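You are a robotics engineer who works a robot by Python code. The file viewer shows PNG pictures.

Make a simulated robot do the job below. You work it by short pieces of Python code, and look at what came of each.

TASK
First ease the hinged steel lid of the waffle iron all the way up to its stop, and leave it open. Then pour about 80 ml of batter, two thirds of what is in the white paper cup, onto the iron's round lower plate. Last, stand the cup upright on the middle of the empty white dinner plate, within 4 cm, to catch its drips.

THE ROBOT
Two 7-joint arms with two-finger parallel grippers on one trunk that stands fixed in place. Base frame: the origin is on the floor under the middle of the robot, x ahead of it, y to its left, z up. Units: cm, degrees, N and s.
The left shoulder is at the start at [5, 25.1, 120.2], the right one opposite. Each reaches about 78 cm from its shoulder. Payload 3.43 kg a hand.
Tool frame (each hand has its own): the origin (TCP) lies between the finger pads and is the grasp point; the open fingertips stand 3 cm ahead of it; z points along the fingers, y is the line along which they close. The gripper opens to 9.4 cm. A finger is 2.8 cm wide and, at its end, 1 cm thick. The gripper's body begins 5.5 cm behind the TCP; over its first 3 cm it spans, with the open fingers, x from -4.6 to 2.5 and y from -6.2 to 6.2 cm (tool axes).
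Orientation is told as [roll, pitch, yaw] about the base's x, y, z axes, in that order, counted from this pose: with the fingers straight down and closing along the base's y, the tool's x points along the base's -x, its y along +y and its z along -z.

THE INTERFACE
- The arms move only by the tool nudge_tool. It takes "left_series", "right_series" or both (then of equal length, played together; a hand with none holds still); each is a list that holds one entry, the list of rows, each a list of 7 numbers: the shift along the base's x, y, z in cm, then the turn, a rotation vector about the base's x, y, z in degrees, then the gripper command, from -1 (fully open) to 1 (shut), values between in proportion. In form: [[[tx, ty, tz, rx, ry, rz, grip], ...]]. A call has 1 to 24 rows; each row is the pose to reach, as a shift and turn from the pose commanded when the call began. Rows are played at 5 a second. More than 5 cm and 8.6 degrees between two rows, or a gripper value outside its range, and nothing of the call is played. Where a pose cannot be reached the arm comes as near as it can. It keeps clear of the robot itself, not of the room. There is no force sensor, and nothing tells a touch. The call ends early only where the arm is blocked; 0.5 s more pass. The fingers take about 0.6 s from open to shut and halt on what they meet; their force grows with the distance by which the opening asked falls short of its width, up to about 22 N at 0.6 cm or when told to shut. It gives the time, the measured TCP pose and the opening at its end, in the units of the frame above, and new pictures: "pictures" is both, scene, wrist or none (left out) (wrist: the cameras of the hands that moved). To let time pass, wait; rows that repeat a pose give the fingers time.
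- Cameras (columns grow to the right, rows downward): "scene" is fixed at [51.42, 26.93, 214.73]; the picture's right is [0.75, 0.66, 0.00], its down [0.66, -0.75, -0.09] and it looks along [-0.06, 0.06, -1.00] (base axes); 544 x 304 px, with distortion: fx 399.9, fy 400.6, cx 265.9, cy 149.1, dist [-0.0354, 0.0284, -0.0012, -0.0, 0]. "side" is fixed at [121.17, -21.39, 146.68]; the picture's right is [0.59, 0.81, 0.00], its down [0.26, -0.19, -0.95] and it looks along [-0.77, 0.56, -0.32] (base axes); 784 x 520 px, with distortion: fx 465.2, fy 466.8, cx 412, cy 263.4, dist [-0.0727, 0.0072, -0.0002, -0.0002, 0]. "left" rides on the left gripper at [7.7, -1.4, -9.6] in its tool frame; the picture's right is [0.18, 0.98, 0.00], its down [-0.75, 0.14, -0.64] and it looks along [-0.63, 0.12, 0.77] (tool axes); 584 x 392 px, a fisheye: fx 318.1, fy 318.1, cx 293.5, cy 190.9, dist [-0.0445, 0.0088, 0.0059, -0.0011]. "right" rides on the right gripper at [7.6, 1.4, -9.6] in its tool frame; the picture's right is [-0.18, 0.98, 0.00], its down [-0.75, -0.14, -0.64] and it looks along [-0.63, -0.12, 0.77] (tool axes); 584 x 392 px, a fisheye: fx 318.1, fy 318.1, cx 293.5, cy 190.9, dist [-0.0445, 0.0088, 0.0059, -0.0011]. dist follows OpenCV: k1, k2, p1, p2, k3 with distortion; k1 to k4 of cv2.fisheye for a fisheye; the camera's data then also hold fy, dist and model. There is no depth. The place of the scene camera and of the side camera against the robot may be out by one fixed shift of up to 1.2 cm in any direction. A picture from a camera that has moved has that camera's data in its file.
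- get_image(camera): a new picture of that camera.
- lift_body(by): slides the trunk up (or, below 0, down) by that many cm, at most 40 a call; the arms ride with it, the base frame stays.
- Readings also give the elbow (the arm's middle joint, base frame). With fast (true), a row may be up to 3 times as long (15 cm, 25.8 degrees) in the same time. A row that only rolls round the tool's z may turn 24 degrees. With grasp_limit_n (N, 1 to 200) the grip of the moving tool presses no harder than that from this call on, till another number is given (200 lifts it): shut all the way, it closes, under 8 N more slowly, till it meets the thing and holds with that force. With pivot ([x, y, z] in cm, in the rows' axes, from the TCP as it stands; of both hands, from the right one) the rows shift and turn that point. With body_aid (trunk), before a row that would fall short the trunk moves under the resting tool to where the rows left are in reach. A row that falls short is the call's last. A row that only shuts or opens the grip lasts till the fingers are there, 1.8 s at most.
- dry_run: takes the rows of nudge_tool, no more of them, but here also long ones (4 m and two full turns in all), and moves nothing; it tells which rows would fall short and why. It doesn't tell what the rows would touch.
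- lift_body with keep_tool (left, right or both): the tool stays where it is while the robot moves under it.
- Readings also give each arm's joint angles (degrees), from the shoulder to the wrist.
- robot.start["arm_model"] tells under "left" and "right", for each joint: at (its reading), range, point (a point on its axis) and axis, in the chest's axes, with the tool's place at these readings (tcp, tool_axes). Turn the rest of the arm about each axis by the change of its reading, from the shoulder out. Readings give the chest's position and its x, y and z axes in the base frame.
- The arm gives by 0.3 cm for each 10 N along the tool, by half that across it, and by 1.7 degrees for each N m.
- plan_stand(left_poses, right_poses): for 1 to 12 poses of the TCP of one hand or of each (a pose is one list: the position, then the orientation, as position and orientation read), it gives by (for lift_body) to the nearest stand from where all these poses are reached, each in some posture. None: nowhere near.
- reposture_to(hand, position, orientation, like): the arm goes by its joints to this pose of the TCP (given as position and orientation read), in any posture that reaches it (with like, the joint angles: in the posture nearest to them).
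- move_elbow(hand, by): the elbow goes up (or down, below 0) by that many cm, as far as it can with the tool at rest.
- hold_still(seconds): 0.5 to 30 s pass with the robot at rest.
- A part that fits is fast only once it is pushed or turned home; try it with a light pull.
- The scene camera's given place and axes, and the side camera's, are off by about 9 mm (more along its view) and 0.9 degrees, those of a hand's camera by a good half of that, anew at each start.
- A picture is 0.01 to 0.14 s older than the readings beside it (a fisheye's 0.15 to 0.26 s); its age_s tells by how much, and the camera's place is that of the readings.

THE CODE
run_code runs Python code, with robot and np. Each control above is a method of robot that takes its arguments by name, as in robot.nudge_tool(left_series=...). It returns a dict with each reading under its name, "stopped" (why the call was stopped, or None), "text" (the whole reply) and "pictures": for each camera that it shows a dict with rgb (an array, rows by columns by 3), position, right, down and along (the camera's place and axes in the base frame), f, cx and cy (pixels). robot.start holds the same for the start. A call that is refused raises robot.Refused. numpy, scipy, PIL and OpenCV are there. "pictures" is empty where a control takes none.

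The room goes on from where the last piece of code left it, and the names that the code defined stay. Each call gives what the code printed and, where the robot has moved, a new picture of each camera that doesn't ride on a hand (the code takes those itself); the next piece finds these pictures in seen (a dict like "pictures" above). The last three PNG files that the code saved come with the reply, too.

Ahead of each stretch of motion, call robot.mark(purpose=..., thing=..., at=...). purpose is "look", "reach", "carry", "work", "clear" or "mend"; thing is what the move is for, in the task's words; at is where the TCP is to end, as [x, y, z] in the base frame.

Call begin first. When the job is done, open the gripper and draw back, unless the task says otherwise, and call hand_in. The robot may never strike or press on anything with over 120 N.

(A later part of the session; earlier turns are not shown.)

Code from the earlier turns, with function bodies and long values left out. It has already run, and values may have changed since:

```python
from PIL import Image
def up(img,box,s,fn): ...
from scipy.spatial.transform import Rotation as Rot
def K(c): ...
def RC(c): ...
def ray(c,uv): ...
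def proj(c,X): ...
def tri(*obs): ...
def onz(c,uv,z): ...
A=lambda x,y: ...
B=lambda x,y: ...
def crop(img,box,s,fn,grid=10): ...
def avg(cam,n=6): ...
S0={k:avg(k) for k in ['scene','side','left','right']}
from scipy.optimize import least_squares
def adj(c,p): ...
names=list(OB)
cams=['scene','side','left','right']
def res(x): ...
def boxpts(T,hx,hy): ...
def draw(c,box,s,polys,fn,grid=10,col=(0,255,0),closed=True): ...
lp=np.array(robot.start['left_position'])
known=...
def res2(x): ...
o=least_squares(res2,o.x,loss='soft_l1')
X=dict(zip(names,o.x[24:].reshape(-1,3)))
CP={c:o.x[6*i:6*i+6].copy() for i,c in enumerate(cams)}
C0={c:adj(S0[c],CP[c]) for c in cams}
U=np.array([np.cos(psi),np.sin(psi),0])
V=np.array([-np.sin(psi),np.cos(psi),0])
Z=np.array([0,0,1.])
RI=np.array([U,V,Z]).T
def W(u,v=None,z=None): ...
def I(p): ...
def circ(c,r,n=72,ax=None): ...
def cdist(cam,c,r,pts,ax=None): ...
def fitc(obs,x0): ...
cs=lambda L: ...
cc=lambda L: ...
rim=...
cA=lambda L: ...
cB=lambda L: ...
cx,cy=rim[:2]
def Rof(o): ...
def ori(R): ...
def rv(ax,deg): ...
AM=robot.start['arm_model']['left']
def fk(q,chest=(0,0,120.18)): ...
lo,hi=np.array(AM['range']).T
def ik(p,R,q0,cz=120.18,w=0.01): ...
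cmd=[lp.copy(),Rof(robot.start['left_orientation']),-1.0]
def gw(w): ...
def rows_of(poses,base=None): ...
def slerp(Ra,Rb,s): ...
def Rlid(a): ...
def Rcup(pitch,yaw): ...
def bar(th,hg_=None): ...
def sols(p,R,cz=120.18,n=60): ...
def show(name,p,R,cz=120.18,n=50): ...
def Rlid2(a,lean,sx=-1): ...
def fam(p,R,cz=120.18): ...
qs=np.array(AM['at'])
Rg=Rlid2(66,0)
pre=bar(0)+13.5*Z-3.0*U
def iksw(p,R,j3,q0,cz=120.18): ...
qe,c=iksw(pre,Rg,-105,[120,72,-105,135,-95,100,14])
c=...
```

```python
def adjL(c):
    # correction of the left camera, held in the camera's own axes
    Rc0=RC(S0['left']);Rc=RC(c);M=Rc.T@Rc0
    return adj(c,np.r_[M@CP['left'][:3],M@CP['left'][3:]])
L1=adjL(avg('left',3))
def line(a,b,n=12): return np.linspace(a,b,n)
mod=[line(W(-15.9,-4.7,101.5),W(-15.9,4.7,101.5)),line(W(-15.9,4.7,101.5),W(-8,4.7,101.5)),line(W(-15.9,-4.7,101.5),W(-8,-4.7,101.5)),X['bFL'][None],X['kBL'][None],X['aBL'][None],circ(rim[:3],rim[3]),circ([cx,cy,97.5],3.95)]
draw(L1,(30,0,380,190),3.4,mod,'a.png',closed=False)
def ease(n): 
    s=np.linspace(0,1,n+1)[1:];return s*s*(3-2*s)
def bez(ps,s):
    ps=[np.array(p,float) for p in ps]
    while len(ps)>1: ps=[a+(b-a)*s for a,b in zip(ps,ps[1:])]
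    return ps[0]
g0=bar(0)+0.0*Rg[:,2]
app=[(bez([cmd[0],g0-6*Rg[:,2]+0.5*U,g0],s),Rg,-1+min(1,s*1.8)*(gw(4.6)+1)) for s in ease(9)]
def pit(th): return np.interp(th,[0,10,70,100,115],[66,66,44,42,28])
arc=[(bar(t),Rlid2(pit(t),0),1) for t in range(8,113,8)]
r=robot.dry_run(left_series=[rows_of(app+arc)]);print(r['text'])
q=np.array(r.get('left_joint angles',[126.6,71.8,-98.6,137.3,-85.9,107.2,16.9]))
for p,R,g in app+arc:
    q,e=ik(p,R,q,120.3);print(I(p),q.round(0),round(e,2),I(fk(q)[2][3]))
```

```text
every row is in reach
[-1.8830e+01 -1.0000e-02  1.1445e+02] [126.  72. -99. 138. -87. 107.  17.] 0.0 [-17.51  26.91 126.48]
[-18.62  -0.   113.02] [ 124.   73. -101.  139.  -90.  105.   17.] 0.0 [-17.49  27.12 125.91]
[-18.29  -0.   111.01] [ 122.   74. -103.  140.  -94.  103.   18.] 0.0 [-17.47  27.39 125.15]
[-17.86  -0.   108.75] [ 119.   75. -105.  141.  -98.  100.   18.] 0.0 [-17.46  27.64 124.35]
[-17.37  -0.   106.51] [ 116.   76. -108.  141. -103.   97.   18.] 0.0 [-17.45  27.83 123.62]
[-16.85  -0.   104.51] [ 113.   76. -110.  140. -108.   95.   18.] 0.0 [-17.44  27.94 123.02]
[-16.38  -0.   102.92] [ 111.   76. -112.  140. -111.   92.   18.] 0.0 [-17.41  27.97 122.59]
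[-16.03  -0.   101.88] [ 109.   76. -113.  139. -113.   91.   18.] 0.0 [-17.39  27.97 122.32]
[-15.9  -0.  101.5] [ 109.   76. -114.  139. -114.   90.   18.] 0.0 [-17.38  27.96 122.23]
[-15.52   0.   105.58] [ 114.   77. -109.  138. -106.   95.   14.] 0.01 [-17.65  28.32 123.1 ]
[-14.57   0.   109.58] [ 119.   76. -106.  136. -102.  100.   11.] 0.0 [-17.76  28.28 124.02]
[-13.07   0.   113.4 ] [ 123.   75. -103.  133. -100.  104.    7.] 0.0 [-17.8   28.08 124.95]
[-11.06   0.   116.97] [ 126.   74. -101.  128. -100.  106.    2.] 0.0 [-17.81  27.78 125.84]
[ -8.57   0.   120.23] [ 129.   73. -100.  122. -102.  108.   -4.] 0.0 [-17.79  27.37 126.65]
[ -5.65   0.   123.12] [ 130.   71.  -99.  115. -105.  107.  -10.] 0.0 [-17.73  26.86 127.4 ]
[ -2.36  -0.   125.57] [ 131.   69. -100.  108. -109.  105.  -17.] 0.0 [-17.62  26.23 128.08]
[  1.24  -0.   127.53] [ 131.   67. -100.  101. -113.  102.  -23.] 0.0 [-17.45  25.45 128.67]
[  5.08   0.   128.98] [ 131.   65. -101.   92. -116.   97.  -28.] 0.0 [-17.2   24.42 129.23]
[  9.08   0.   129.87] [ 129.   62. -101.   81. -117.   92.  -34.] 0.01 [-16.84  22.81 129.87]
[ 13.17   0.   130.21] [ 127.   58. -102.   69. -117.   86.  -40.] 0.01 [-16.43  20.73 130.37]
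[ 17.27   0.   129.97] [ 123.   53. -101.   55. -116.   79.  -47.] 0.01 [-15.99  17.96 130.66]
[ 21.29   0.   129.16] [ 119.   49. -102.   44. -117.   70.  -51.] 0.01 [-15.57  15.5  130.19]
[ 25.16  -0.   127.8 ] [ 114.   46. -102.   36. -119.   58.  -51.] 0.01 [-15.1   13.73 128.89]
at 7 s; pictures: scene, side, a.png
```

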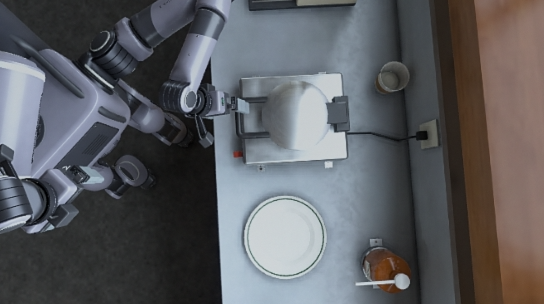

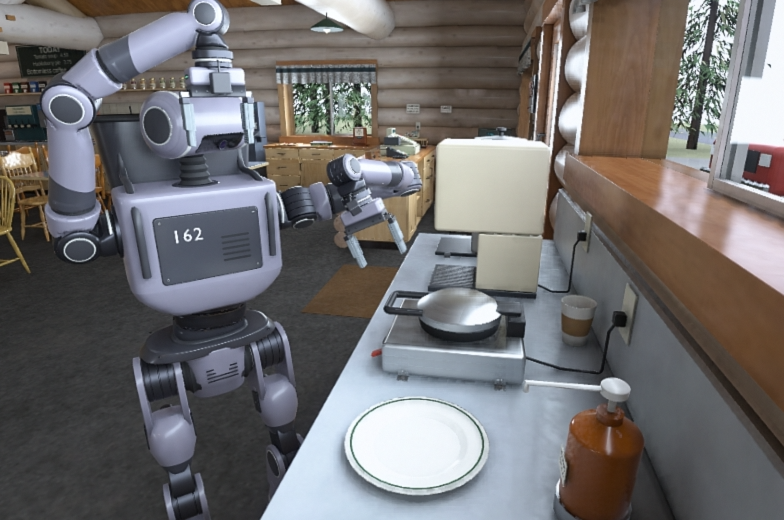

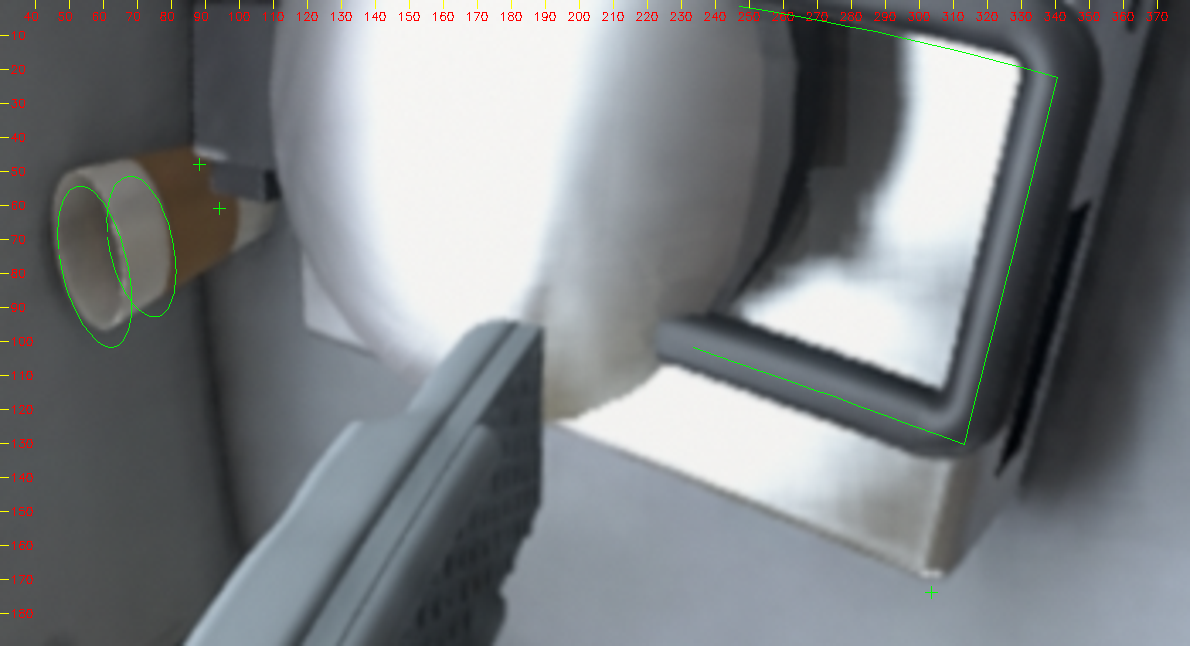

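```python
L1raw=avg('left',4);S1={k:avg(k,4) for k in('side','scene')}
crop(L1raw['rgb'],(0,20,140,120),8,'a.png')
crop(L1raw['rgb'],(210,0,380,185),6,'b.png')
pT=np.array([32.32,32.83,115.08]);RT=Rof([-23.8,0.1,135.3])
tp=[np.array([pT+RT@[a*1.0,s*5.2+b*.5,3] for a,b in((-1,-1),(1,-1),(1,1),(-1,1))]) for s in(-1,1)]
draw(adj(S1['side'],CP['side']),(335,205,425,285),12,tp,'c.png');
```

```text
at 7 s; pictures: a.png, b.png, c.png
```

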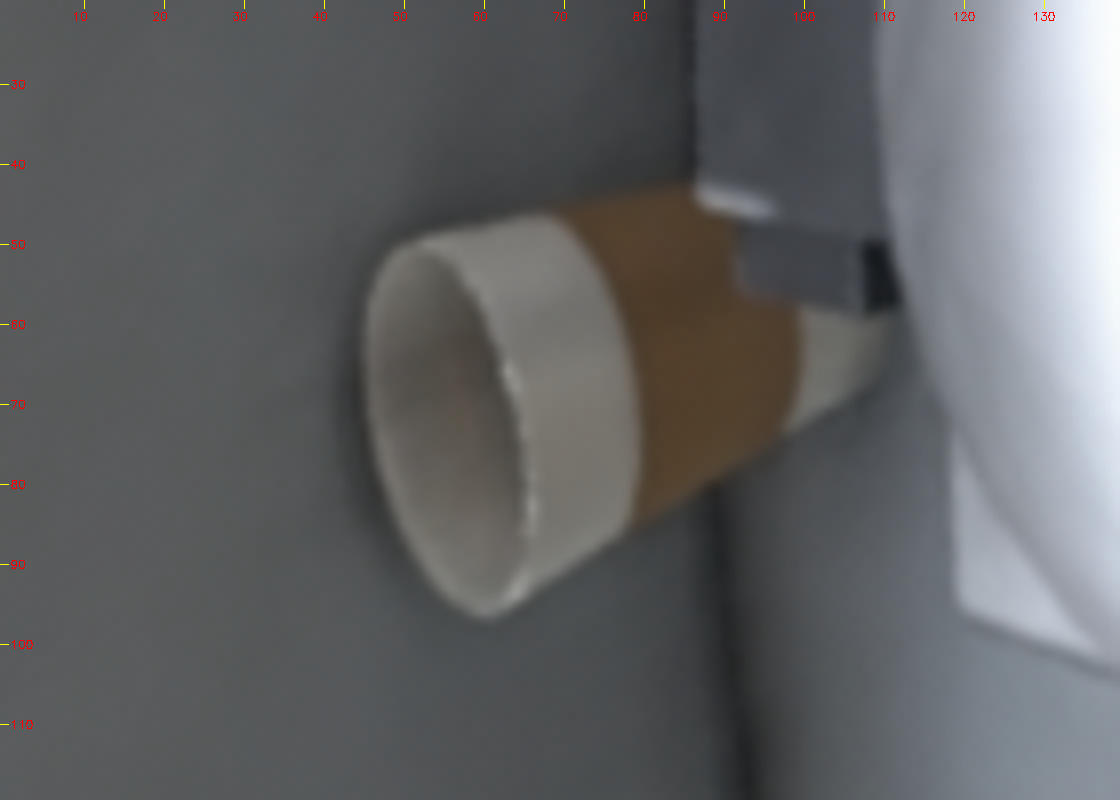

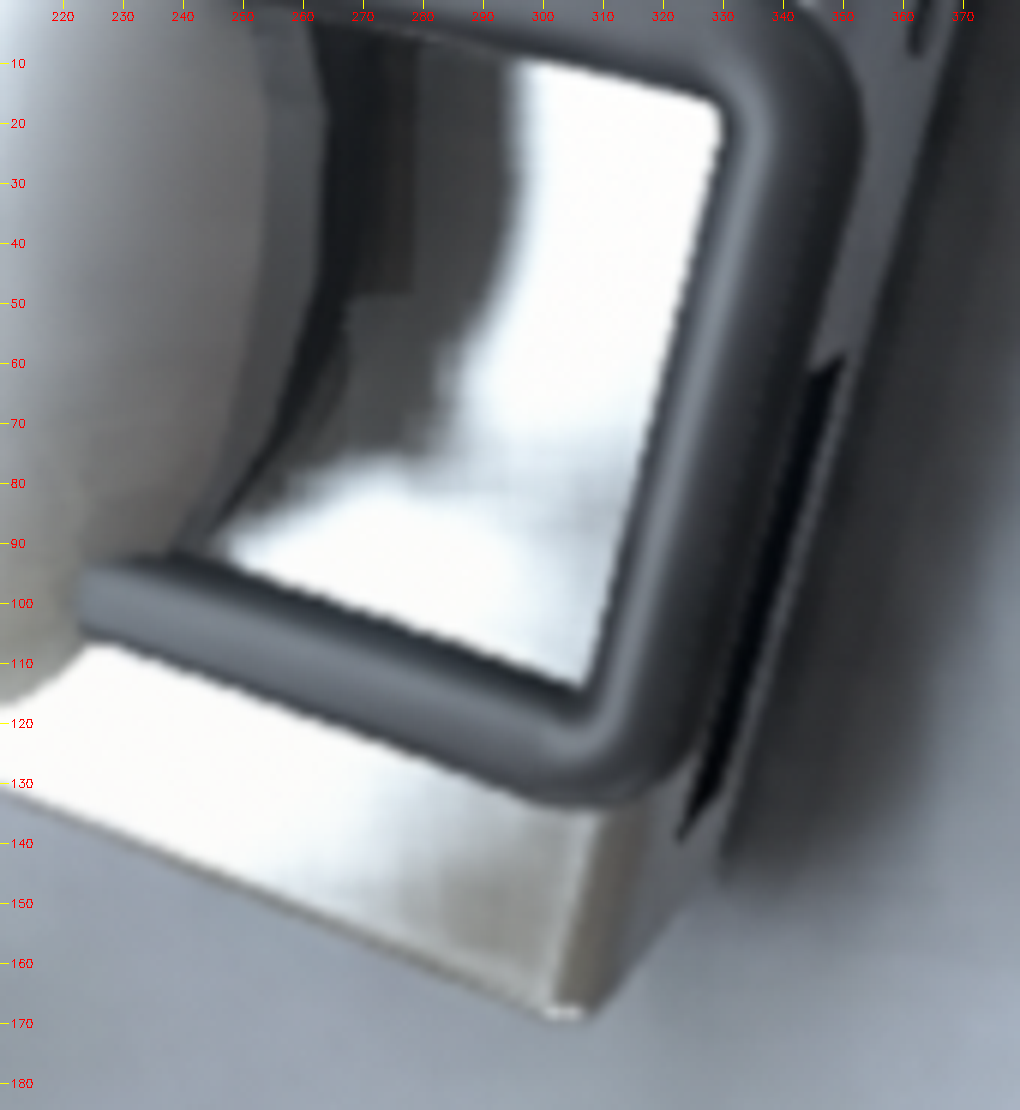

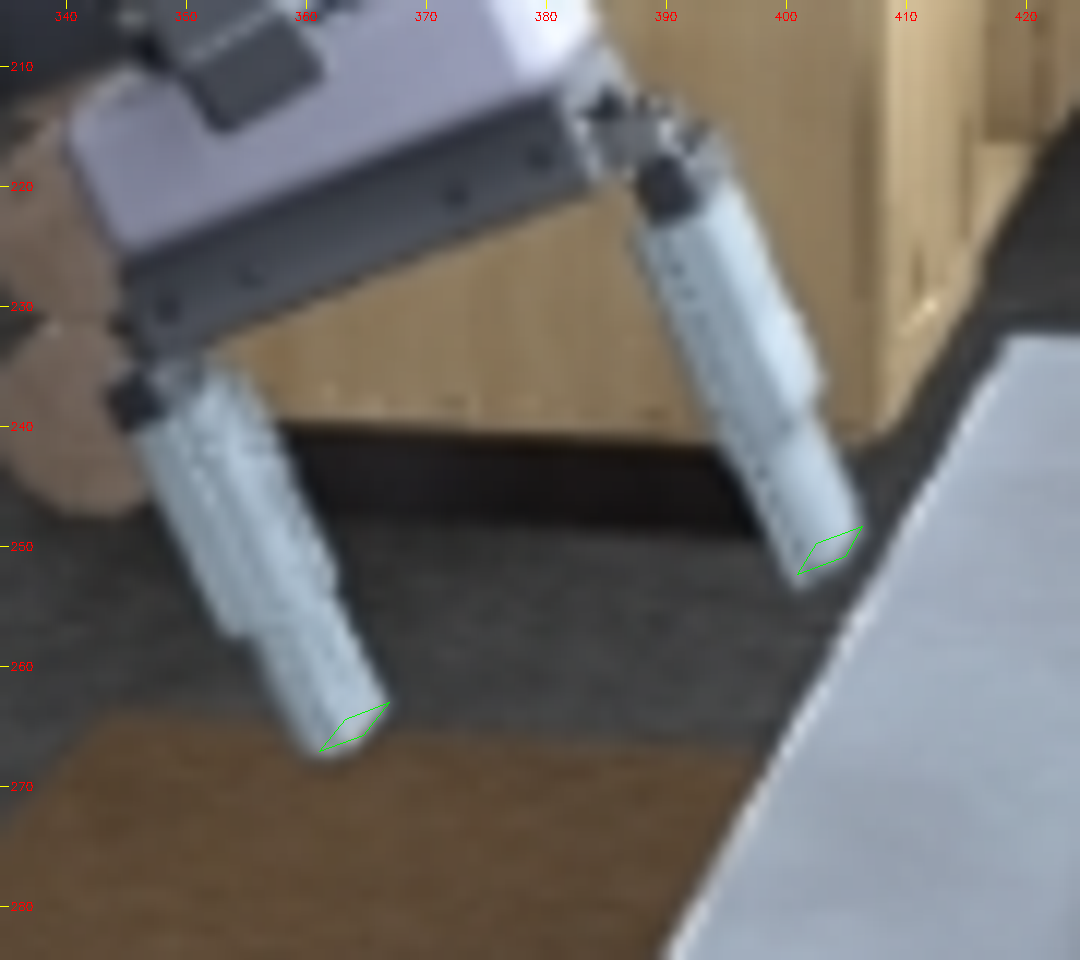

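```python
def adjLp(c,p):
    M=RC(c).T@RC(S0['left']);return adj(c,np.r_[M@p[:3],M@p[3:]])
extra=[(L1raw,'hL',(313,123.5)),(L1raw,'hR',(341,10)),(L1raw,'bFL',(304,169)),(L1raw,'kBL',(91.5,56)),(L1raw,'aBL',(86.5,44.8)),(L1raw,'bBL',(119.3,96))]
known+=[('side',pT+RT@[0,-5.2,3],(403.6,250.6)),('side',pT+RT@[0,5.2,3],(363.6,265.2))]
c8=lambda L:[(x/8-.5,20+y/8-.5) for x,y in L]
rimobs=[('side',None,cs([(213,250),(260,210),(340,199),(440,207),(520,237),(570,290),(530,326),(440,338),(350,330),(260,300)])),('scene',None,cc([(355,145),(440,170),(492,275),(455,370),(360,415),(280,380),(230,270),(265,182)])),
 ('left',L1raw,c8([(420,240),(380,265),(364,350),(378,470),(420,565),(487,619),(537,540),(527,390),(480,285)]))]
def res3(x):
    r=list(res2(x[:-4]));X=dict(zip(names,x[24:-4].reshape(-1,3)));pl_=x[12:18]
    for c,k,p in extra: r+=list((proj(adjLp(c,pl_),X[k])[0]-p)/1.0)
    for cam,c,pts_ in rimobs:
        i=cams.index(cam);cc_=adjLp(c,pl_) if c is not None else adj(S0[cam],x[6*i:6*i+6])
        r+=list(np.array(cdist(cc_,x[-4:-1],x[-1],np.array(pts_)))/0.8)
    return np.array(r)
print([proj(C0['side'],k[1]).round(1) for k in known[-2:]])
o3=least_squares(res3,np.r_[o.x,rim],loss='soft_l1',max_nfev=25)
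print(o3.x[:24].reshape(4,6).round(2)); X=dict(zip(names,o3.x[24:-4].reshape(-1,3)));rim=o3.x[-4:]
CP={c:o3.x[6*i:6*i+6].copy() for i,c in enumerate(cams)}
C0={c:adj(S0[c],CP[c]) for c in cams}
for k in names: print(k,I(X[k]))
print('rim',I(rim[:3]),rim[3])
for c,k,p in extra: print(k,(proj(adjL(c),X[k])[0]-p).round(1))
for c,Xk,p in known: print(c,(proj(C0[c],Xk)[0]-p).round(1))
L1=adjL(L1raw)
for uv in[(325.3,40),(337.4,40),(349.5,40),(310.5,100),(320.8,100),(331,100),(260,108.7)]: print(uv,I(onz(L1,uv,101.5)))
```

```text
[array([[403.7, 250.3]]), array([[364. , 265.1]])]
[[-0.68 -0.18 -0.68 -0.24 -0.98  0.27]
 [-0.67 -0.13  0.    0.44 -0.49  0.16]
 [ 0.39  0.07 -0.07  0.05 -0.13 -0.06]
 [ 0.07 -0.16  0.03 -0.3  -0.15  0.03]]
bFR [-14.82 -13.03  97.07]
bBR [ 14.97 -12.85  97.05]
bBL [15.02 12.13 97.1 ]
bFL [-14.8   12.25  97.12]
hR [-15.69  -5.18 101.69]
hL [-15.74   4.32 101.72]
kBR [ 15.52  -5.24 101.3 ]
kBL [ 15.57   4.61 101.27]
kFR [ 11.66  -5.28 101.17]
aBR [ 14.41  -3.25 102.71]
aBL [ 14.51   2.36 102.77]
sw [-18.44  -9.84  92.71]
f2 [ 10.44 -14.42  90.08]
f1 [-10.55 -14.48  90.07]
f3 [10.58 14.1  90.08]
plug [ 34.39  -8.31 105.19]
cord [32.51 -8.36 92.14]
rim [ 29.74   9.67 100.85] 4.370152610110945
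hL [ 0.3 -0.5]
hR [-0.2  1. ]
bFL [-0.2 -0.1]
kBL [ 0.9 -0. ]
aBL [ 0.  -0.9]
bBL [ 0.6 -0.1]
side [-0. -0.]
side [-0.2  0.3]
side [0.5 0.3]
side [-0.4  0. ]
scene [-0.1  0. ]
scene [-1.  -0.3]
side [-0.2 -0.1]
side [0.1 0. ]
(325.3, 40) [-15.04  -2.62 101.5 ]
(337.4, 40) [-15.93  -2.9  101.5 ]
(349.5, 40) [-16.8   -3.17 101.5 ]
(310.5, 100) [-14.99   2.55 101.5 ]
(320.8, 100) [-15.82   2.24 101.5 ]
(331, 100) [-16.62   1.94 101.5 ]
(260, 108.7) [-10.71   4.88 101.5 ]
at 7 s; pictures: none, as the robot has not moved
```

```python
O=np.mean([X[k] for k in['bFR','bBR','bBL','bFL']],0);O[2]=0
bar0=np.array([-15.9,0,101.7]);hg=np.array([13.45,0,101.1])
LOG=[]
def go(poses,pics=None,**kw):
    global last
    kw2=dict(kw); 
    if pics: kw2['pictures']=pics
    r=robot.nudge_tool(left_series=[rows_of(poses)],**kw2);last=r;LOG.append(r)
    cmd[0],cmd[1],cmd[2]=np.array(poses[-1][0]),np.array(poses[-1][1]),poses[-1][2]
    p=np.array(r['left_position']);R=Rof(r['left_orientation'])
    print('t',r['clock'],'stopped',r['stopped'],'I',I(p),'err',((p-cmd[0])@RI).round(2),'rot err',(np.degrees(Rot.from_matrix(R@cmd[1].T).as_rotvec())@RI).round(2),'w',r['left_grip_width'],'\n q',r['left_joint angles'],'elb',I(r['left_elbow']),'chest',r.get('chest position'))
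    if r['stopped'] or 'short' in r['text']: print(r['text'])
    return r
def tool(r=None):
    r=r or last;return np.array(r['left_position']),Rof(r['left_orientation'])
def big(c,fn='a.png',s=2): Image.fromarray(c['rgb']).resize((c['rgb'].shape[1]*s,c['rgb'].shape[0]*s),Image.BICUBIC).save(fn)
g0=bar(0)
app=[(bez([cmd[0],g0-6*Rg[:,2]+0.5*U,g0],s),Rg,-1+min(1,s*2.2)*(gw(4.6)+1)) for s in ease(9)]
r=go(app+[(g0,Rg,1)])
L2=avg('left',2);big(L2)
S2={k:avg(k,3) for k in('side','scene')}
crop(S2['side']['rgb'],(340,240,540,390),6,'b.png');
```

```text
t 9.9 stopped None I [-1.5980e+01 -4.0000e-02  1.0175e+02] err [-0.08 -0.04  0.05] rot err [-0.1  -0.1   0.38] w 2.24 
 q [108.6, 75.5, -113.4, 138.2, -113.9, 90.4, 18.6] elb [-17.22  28.03 122.58] chest [-0.04, 0.04, 120.33]
at 10 s; pictures: scene, side, a.png, b.png
```

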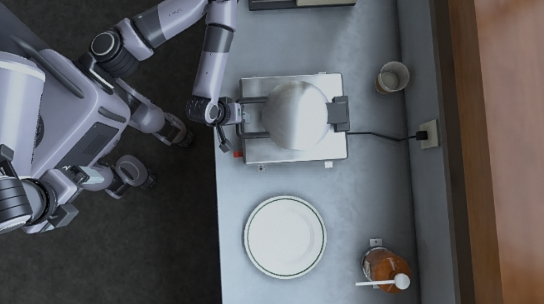

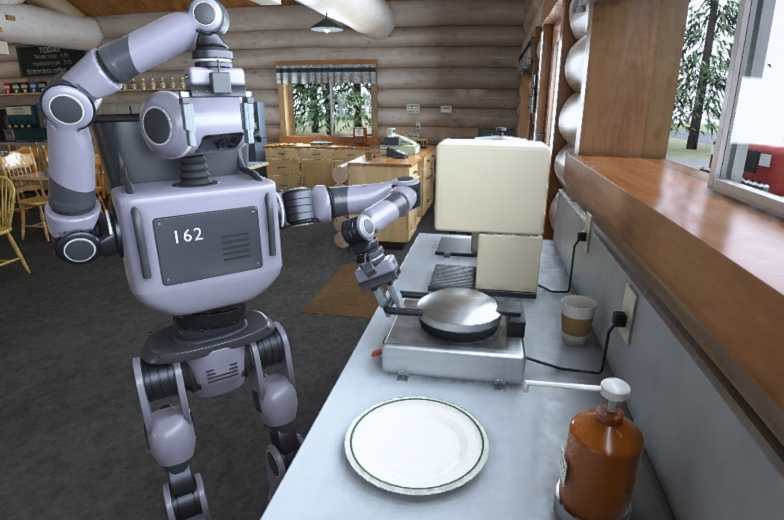

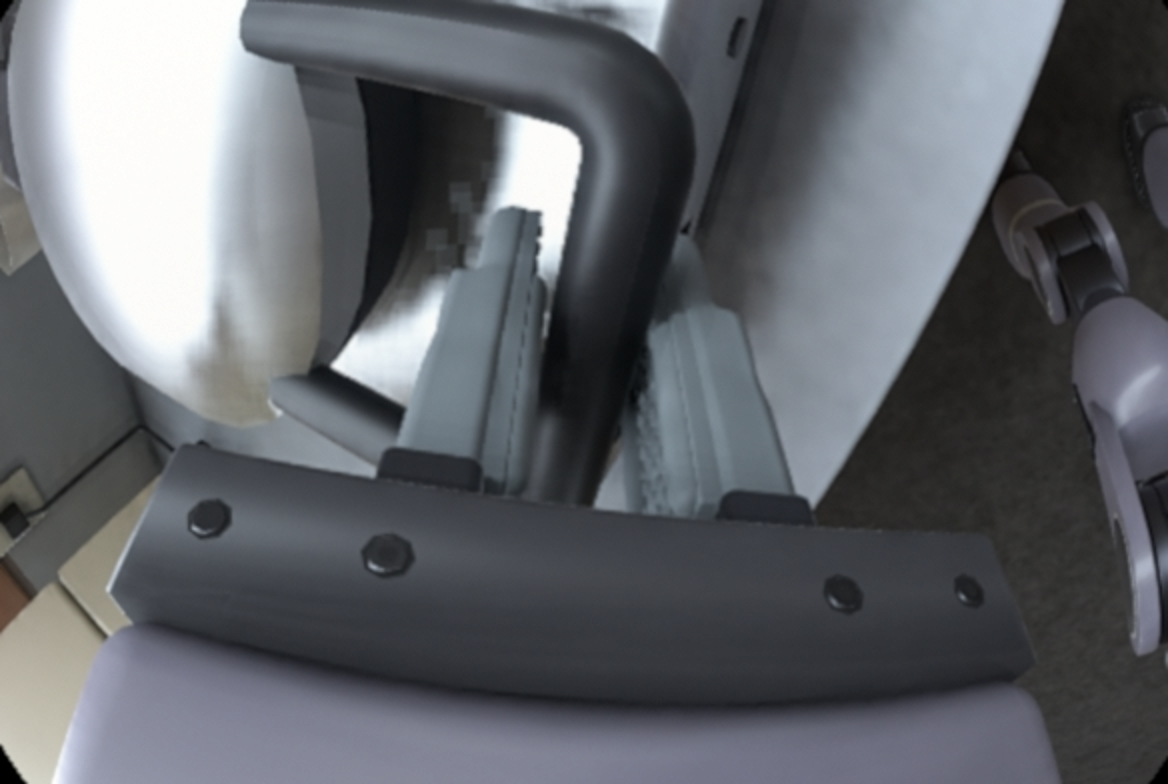

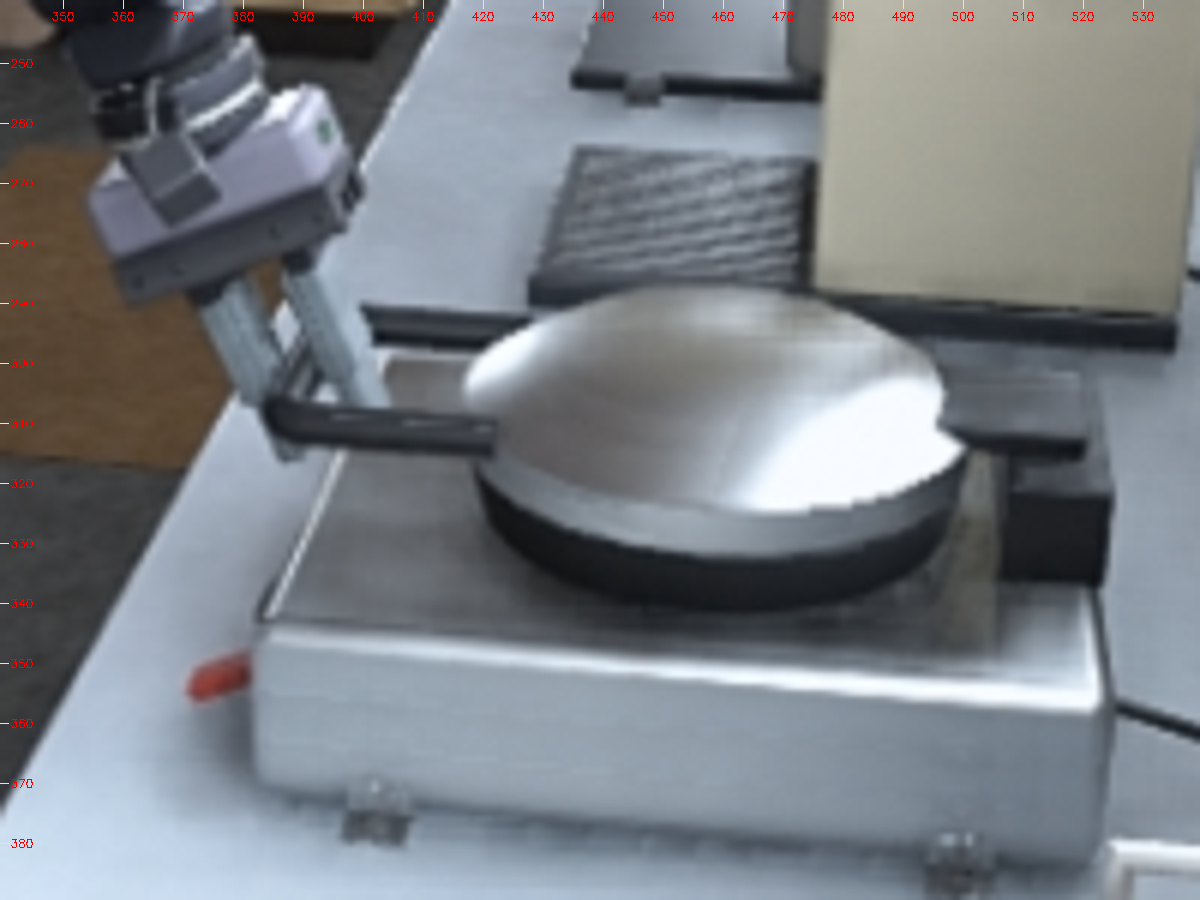

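```python
r=robot.get_image(camera='left');print(r['text']);L2=r['pictures']['left']
crop(L2['rgb'],(200,30,420,270),5,'a.png');
```

```text
taken
at 10 s; pictures: a.png
```

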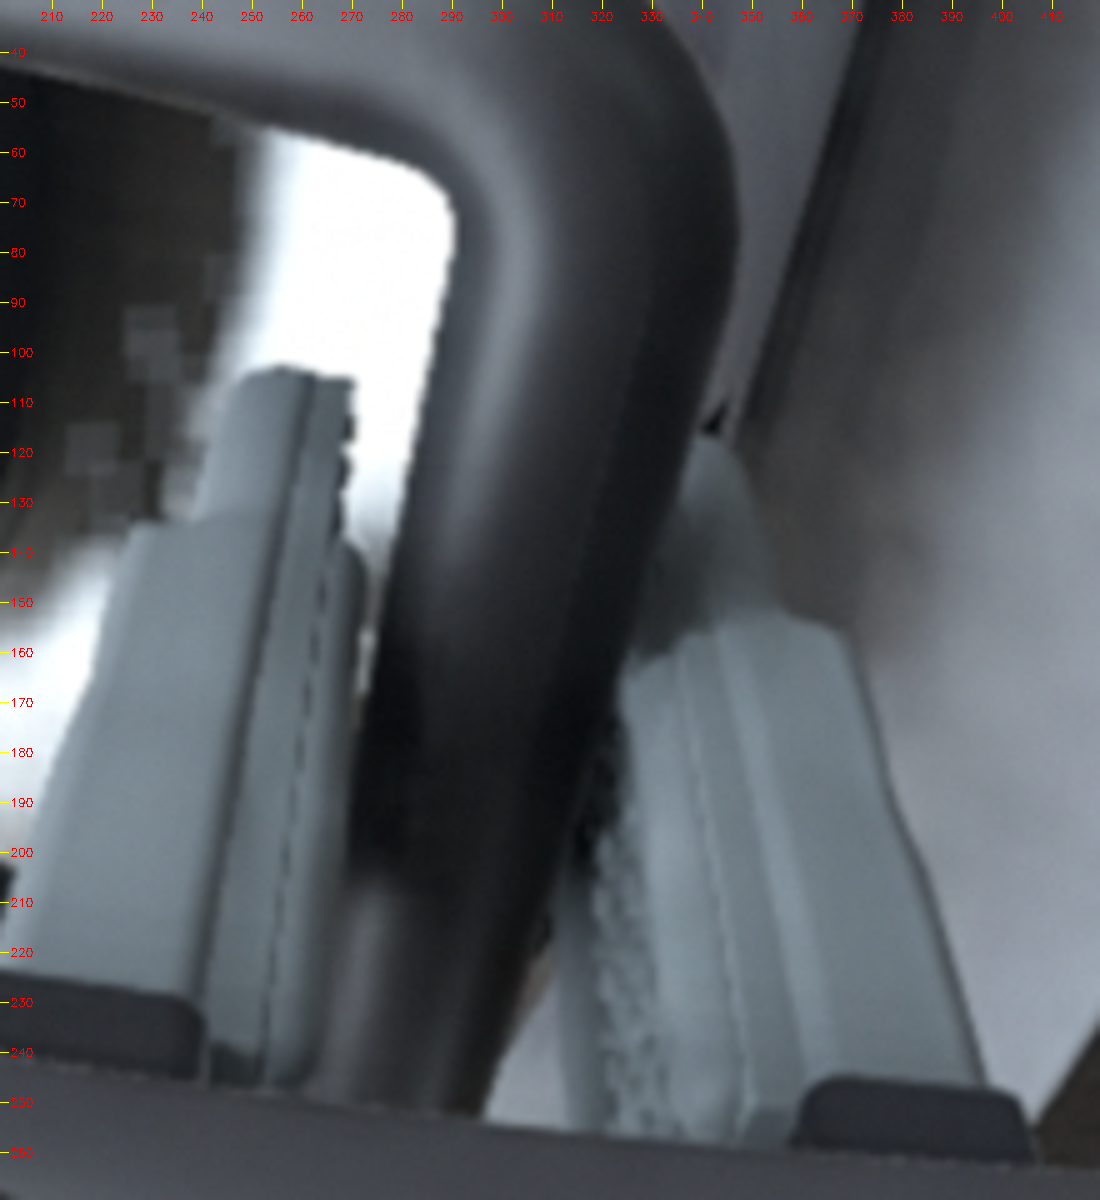

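```python
robot.mark(purpose='work',thing='lid of the waffle iron',at=bar(100).round(1).tolist())
def trap(n,a=0.25):
    t=np.linspace(0,1,2001);v=np.clip(np.minimum(t,1-t)/a,0,1);v=v*v*(3-2*v);s=np.cumsum(v);s/=s[-1];return np.interp(np.linspace(0,1,n+1)[1:],t,s)
ths=55*trap(15)
r=go([(bar(t),Rlid2(pit(t),0),1) for t in ths])
L3=avg('left',2);big(L3)
S3={k:avg(k,4) for k in('side','scene')}
def lidmodel(th,h):
    Rr=rv([0,1,0],th);f=lambda P:W(h+(np.array(P)-h)@Rr.T)
    t=np.linspace(0,2*np.pi,60)
    return [f([[-8,-4.75,101.7],[-15.9,-4.75,101.7],[-15.9,4.75,101.7],[-8,4.75,101.7]]),f([[10,-2.8,102.74],[14.4,-2.8,102.74],[14.4,2.8,102.74],[10,2.8,102.74]]),
      f(np.c_[0.1+9.9*np.cos(t),9.9*np.sin(t),t*0+99.7])]
draw(adj(S3['side'],CP['side']),(390,170,560,360),6,lidmodel(55,hg),'b.png',closed=False)
draw(adj(S2['side'],CP['side']),(370,260,540,360),7,lidmodel(0,hg),'c.png',closed=False);
```

```text
t 13.2 stopped None I [-4.0500e+00  2.0000e-02  1.2658e+02] err [-1.15  0.02  1.09] rot err [ 0.3  -0.2  -0.12] w 1.92 
 q [132.8, 67.6, -100.0, 108.6, -106.9, 107.1, -15.4] elb [-17.58  26.03 128.91] chest [-0.37, -0.16, 120.31]
at 13 s; pictures: scene, side, a.png, b.png, c.png
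```

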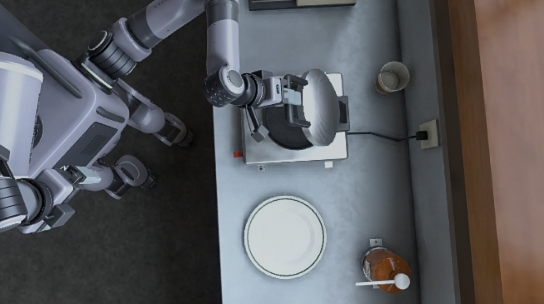

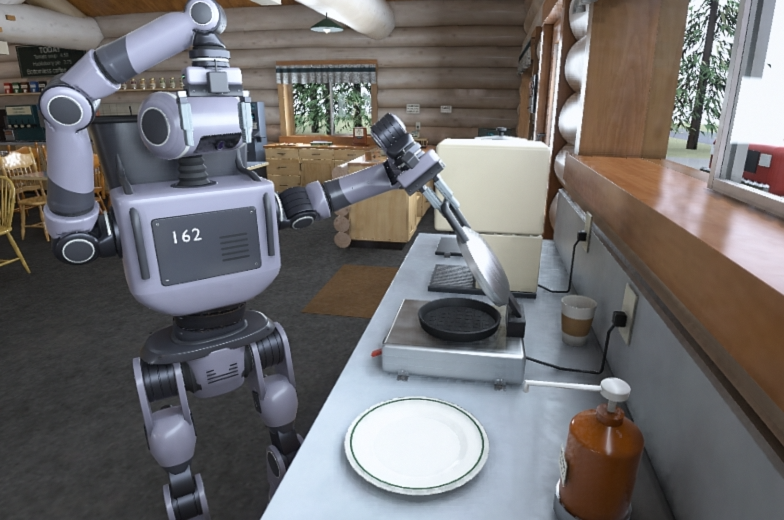

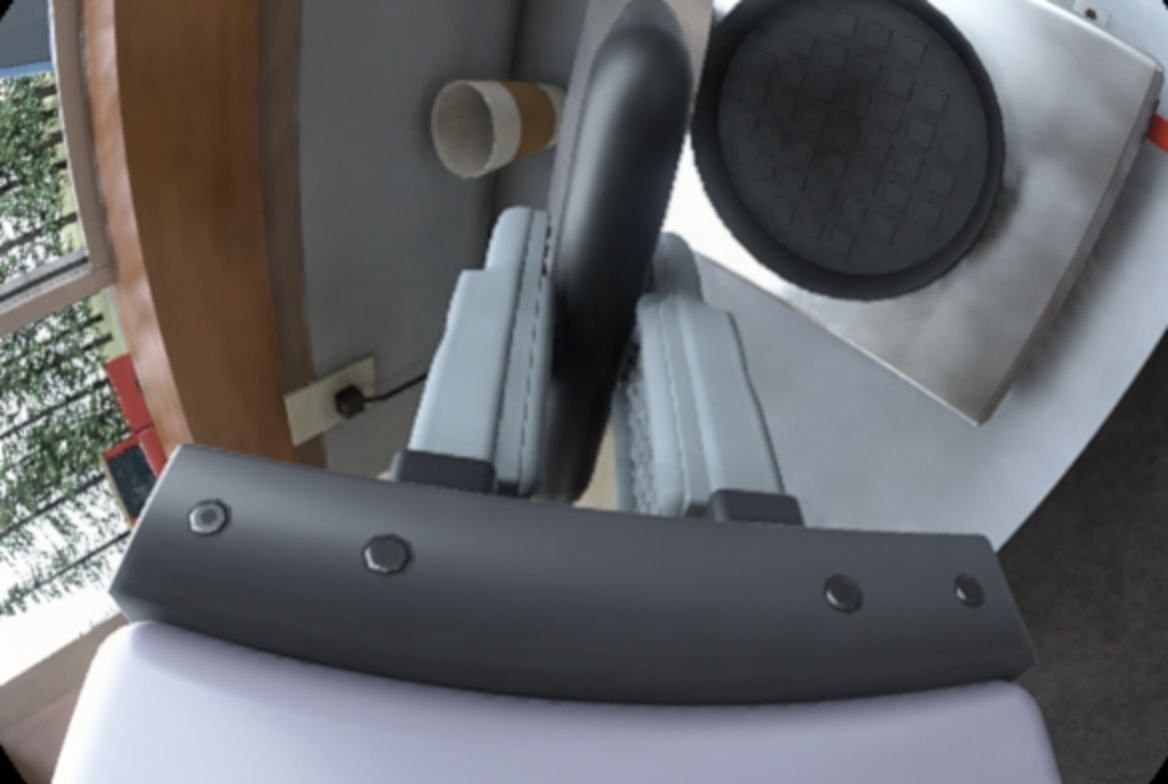

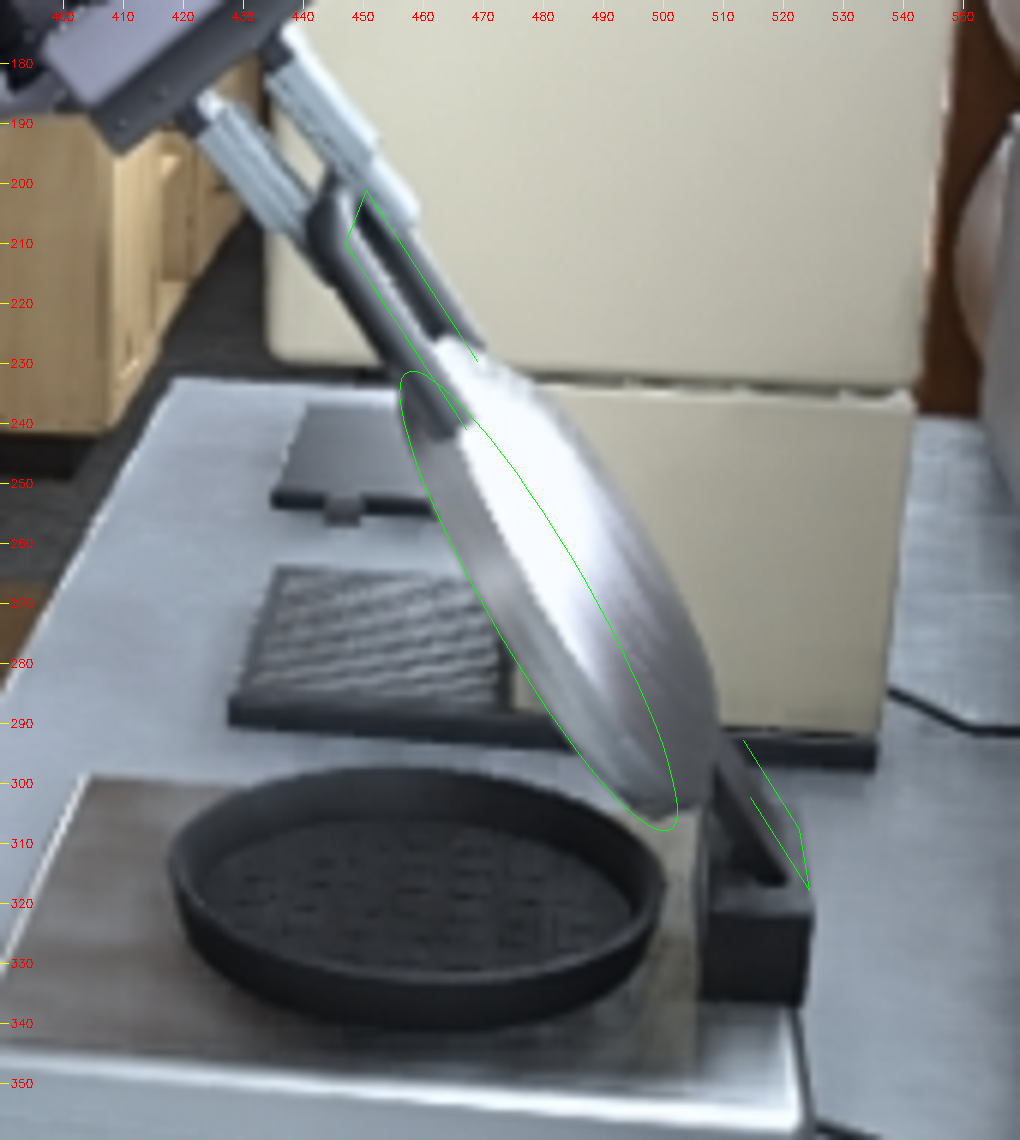

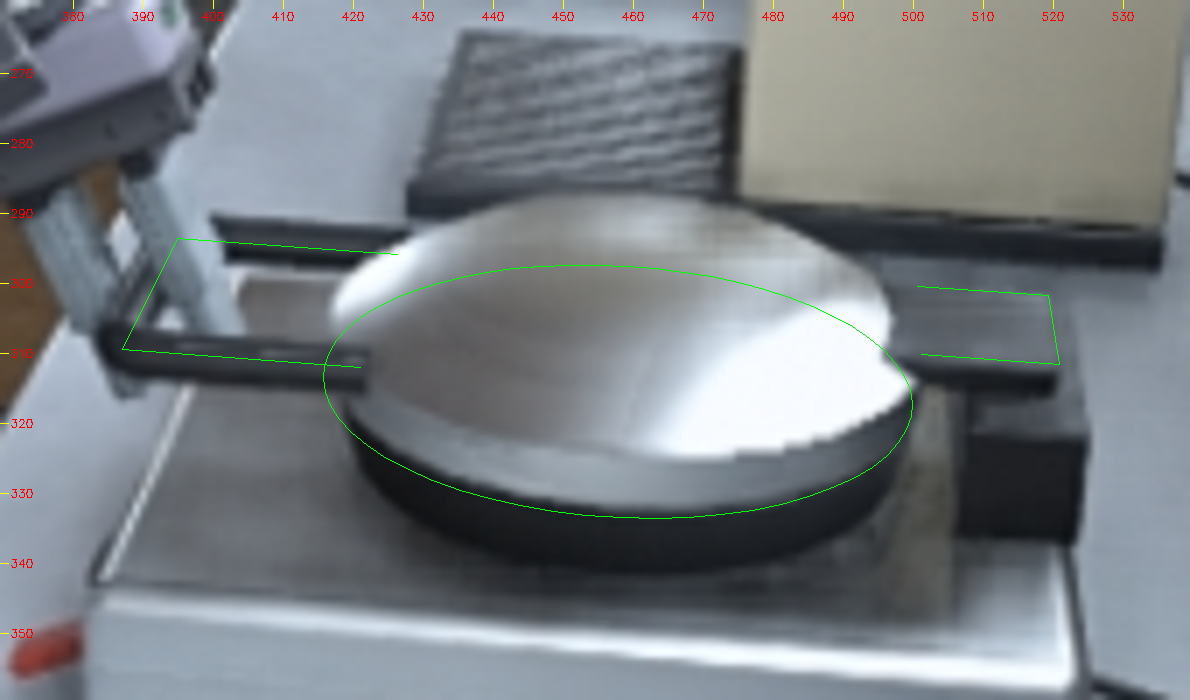

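```python
p3,R3=tool();L3a=adjL(L3);L2a=adjL(L2)
def barin(c,p,R,uvs):
    out=[]
    for uv in uvs:
        o_,d=ray(c,uv);o_=R.T@(o_-p);d=R.T@d;out.append((o_,d))
    return out
crop(L3['rgb'],(230,0,400,270),4.4,'a.png')
draw(adj(S3['scene'],CP['scene']),(255,55,365,165),10,lidmodel(55,hg),'b.png',closed=False)
h2=np.array([13.55,0,101.9])
draw(adj(S3['side'],CP['side']),(420,180,540,335),7.5,lidmodel(55,h2),'c.png',closed=False)
print(I(bar(55,h2)),I(bar(55)))
```

```text
[ -3.51  -0.   125.91] [ -2.89  -0.   125.49]
at 13 s; pictures: a.png, b.png, c.png
```

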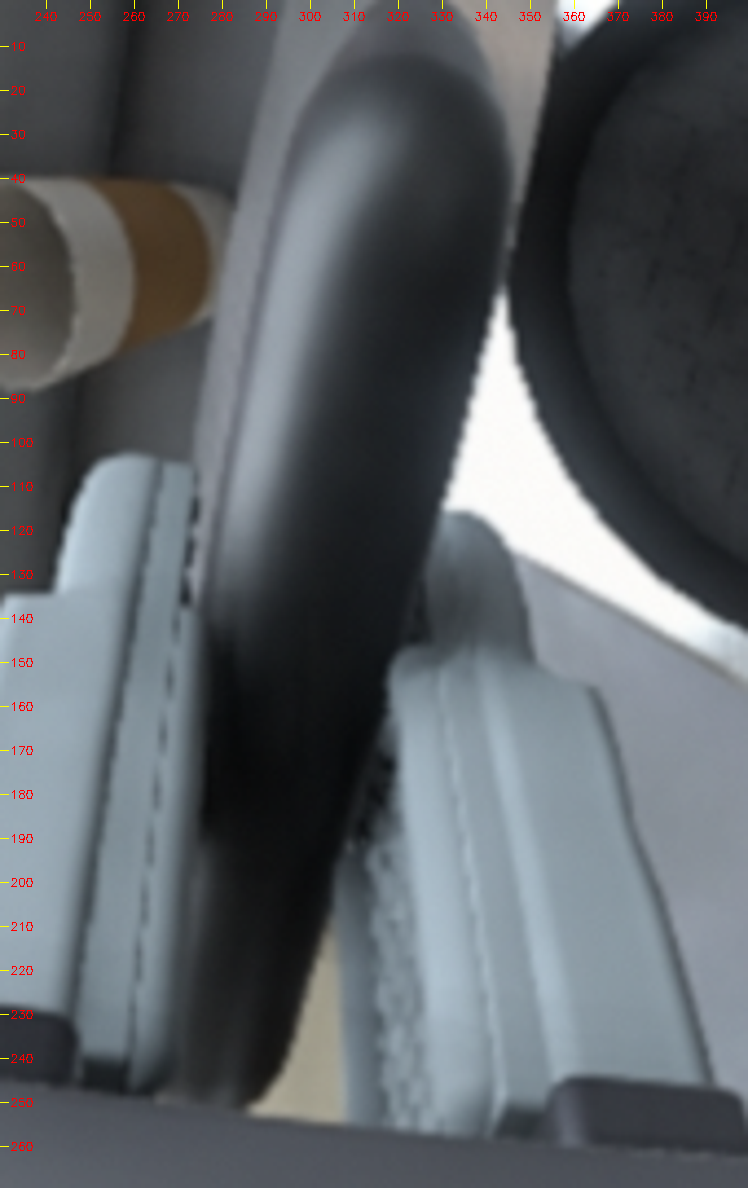

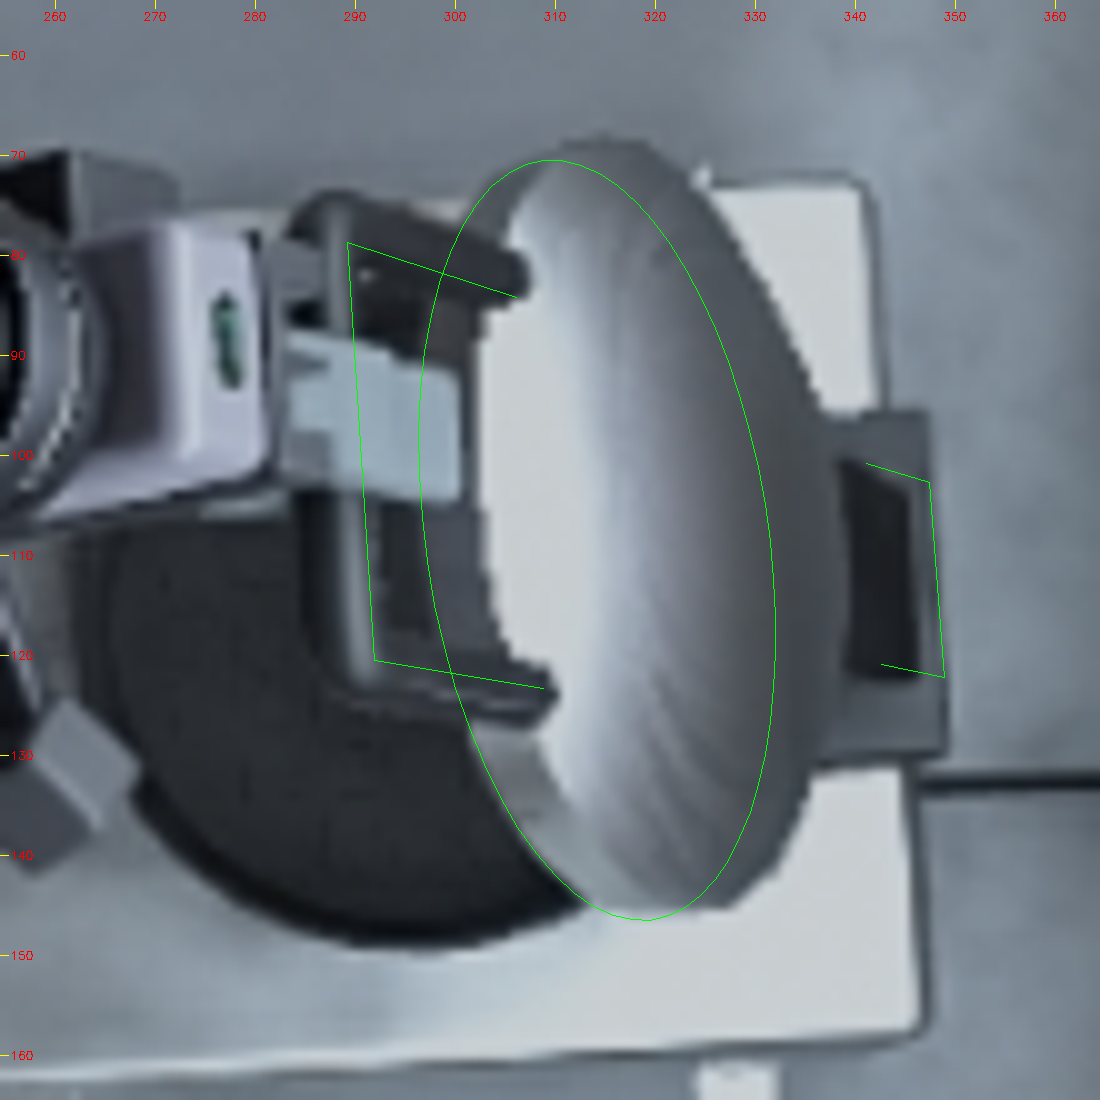

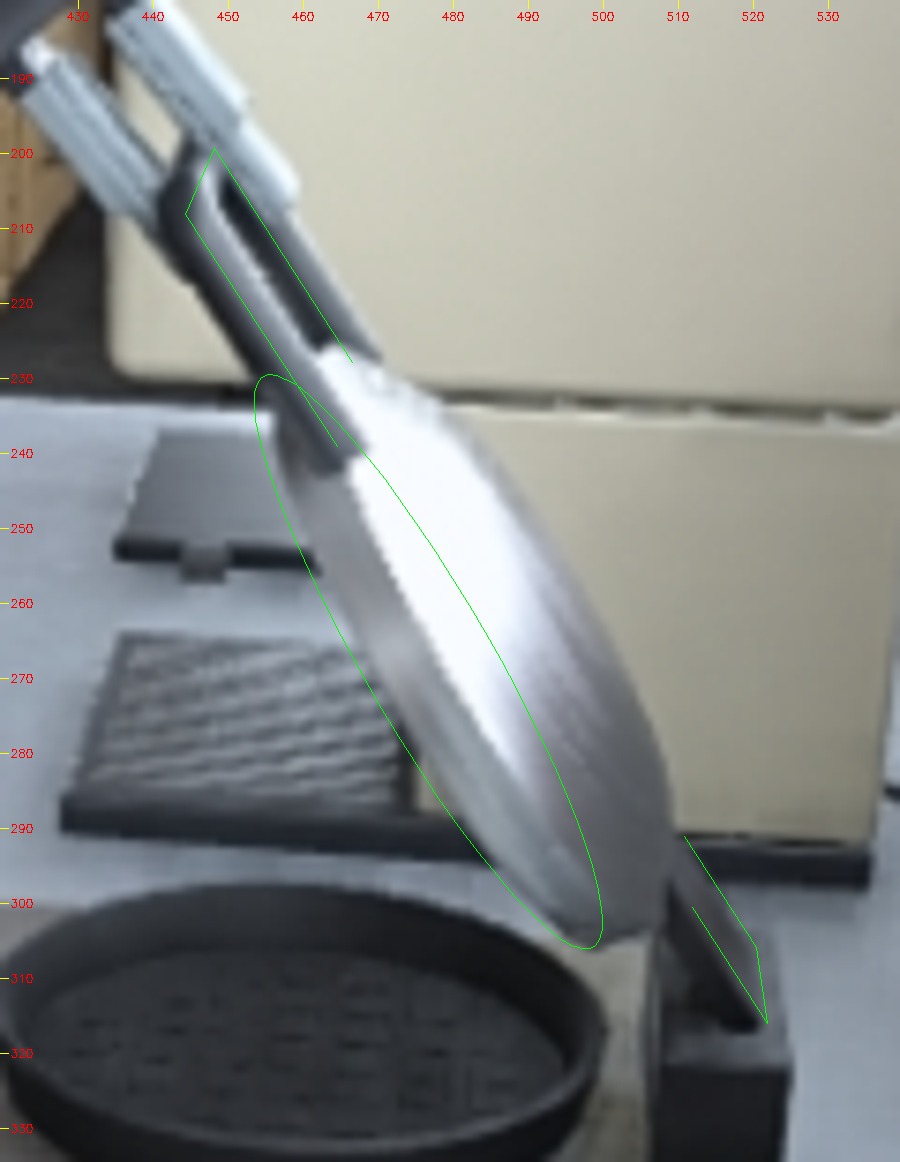

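```python
hg=np.array([13.5,0,102.1])
def pit(th): return np.interp(th,[55,94,100,105,110,115],[49.5,46,44,41,35,29])
def lidpose(t,ahead=0.8,g=1):
    R=Rlid2(pit(t),0);return (bar(t)-ahead*R[:,2],R,g)
print(I(lidpose(55.2)[0]))
ths=55.2+(93-55.2)*trap(12)
r=go([lidpose(t) for t in ths],grasp_limit_n=12)
def lidlook(th):
    global L4,S4
    L4=avg('left',2);big(L4)
    S4={k:avg(k,3) for k in('side',)}
    draw(adj(S4['side'],CP['side']),(450,130,620,340),5,lidmodel(th,hg)[:2],'b.png',closed=False)
lidlook(93)
```

```text
[ -4.13   0.   126.62]
t 15.9 stopped None I [ 1.3960e+01 -8.0000e-02  1.3201e+02] err [-0.12 -0.08 -0.05] rot err [ 0.2   0.21 -0.52] w 1.82 
 q [126.4, 51.6, -99.5, 57.0, -113.7, 87.5, -47.5] elb [-16.6   18.43 131.86] chest [-0.02, -0.06, 120.27]
at 16 s; pictures: scene, side, a.png, b.png
```

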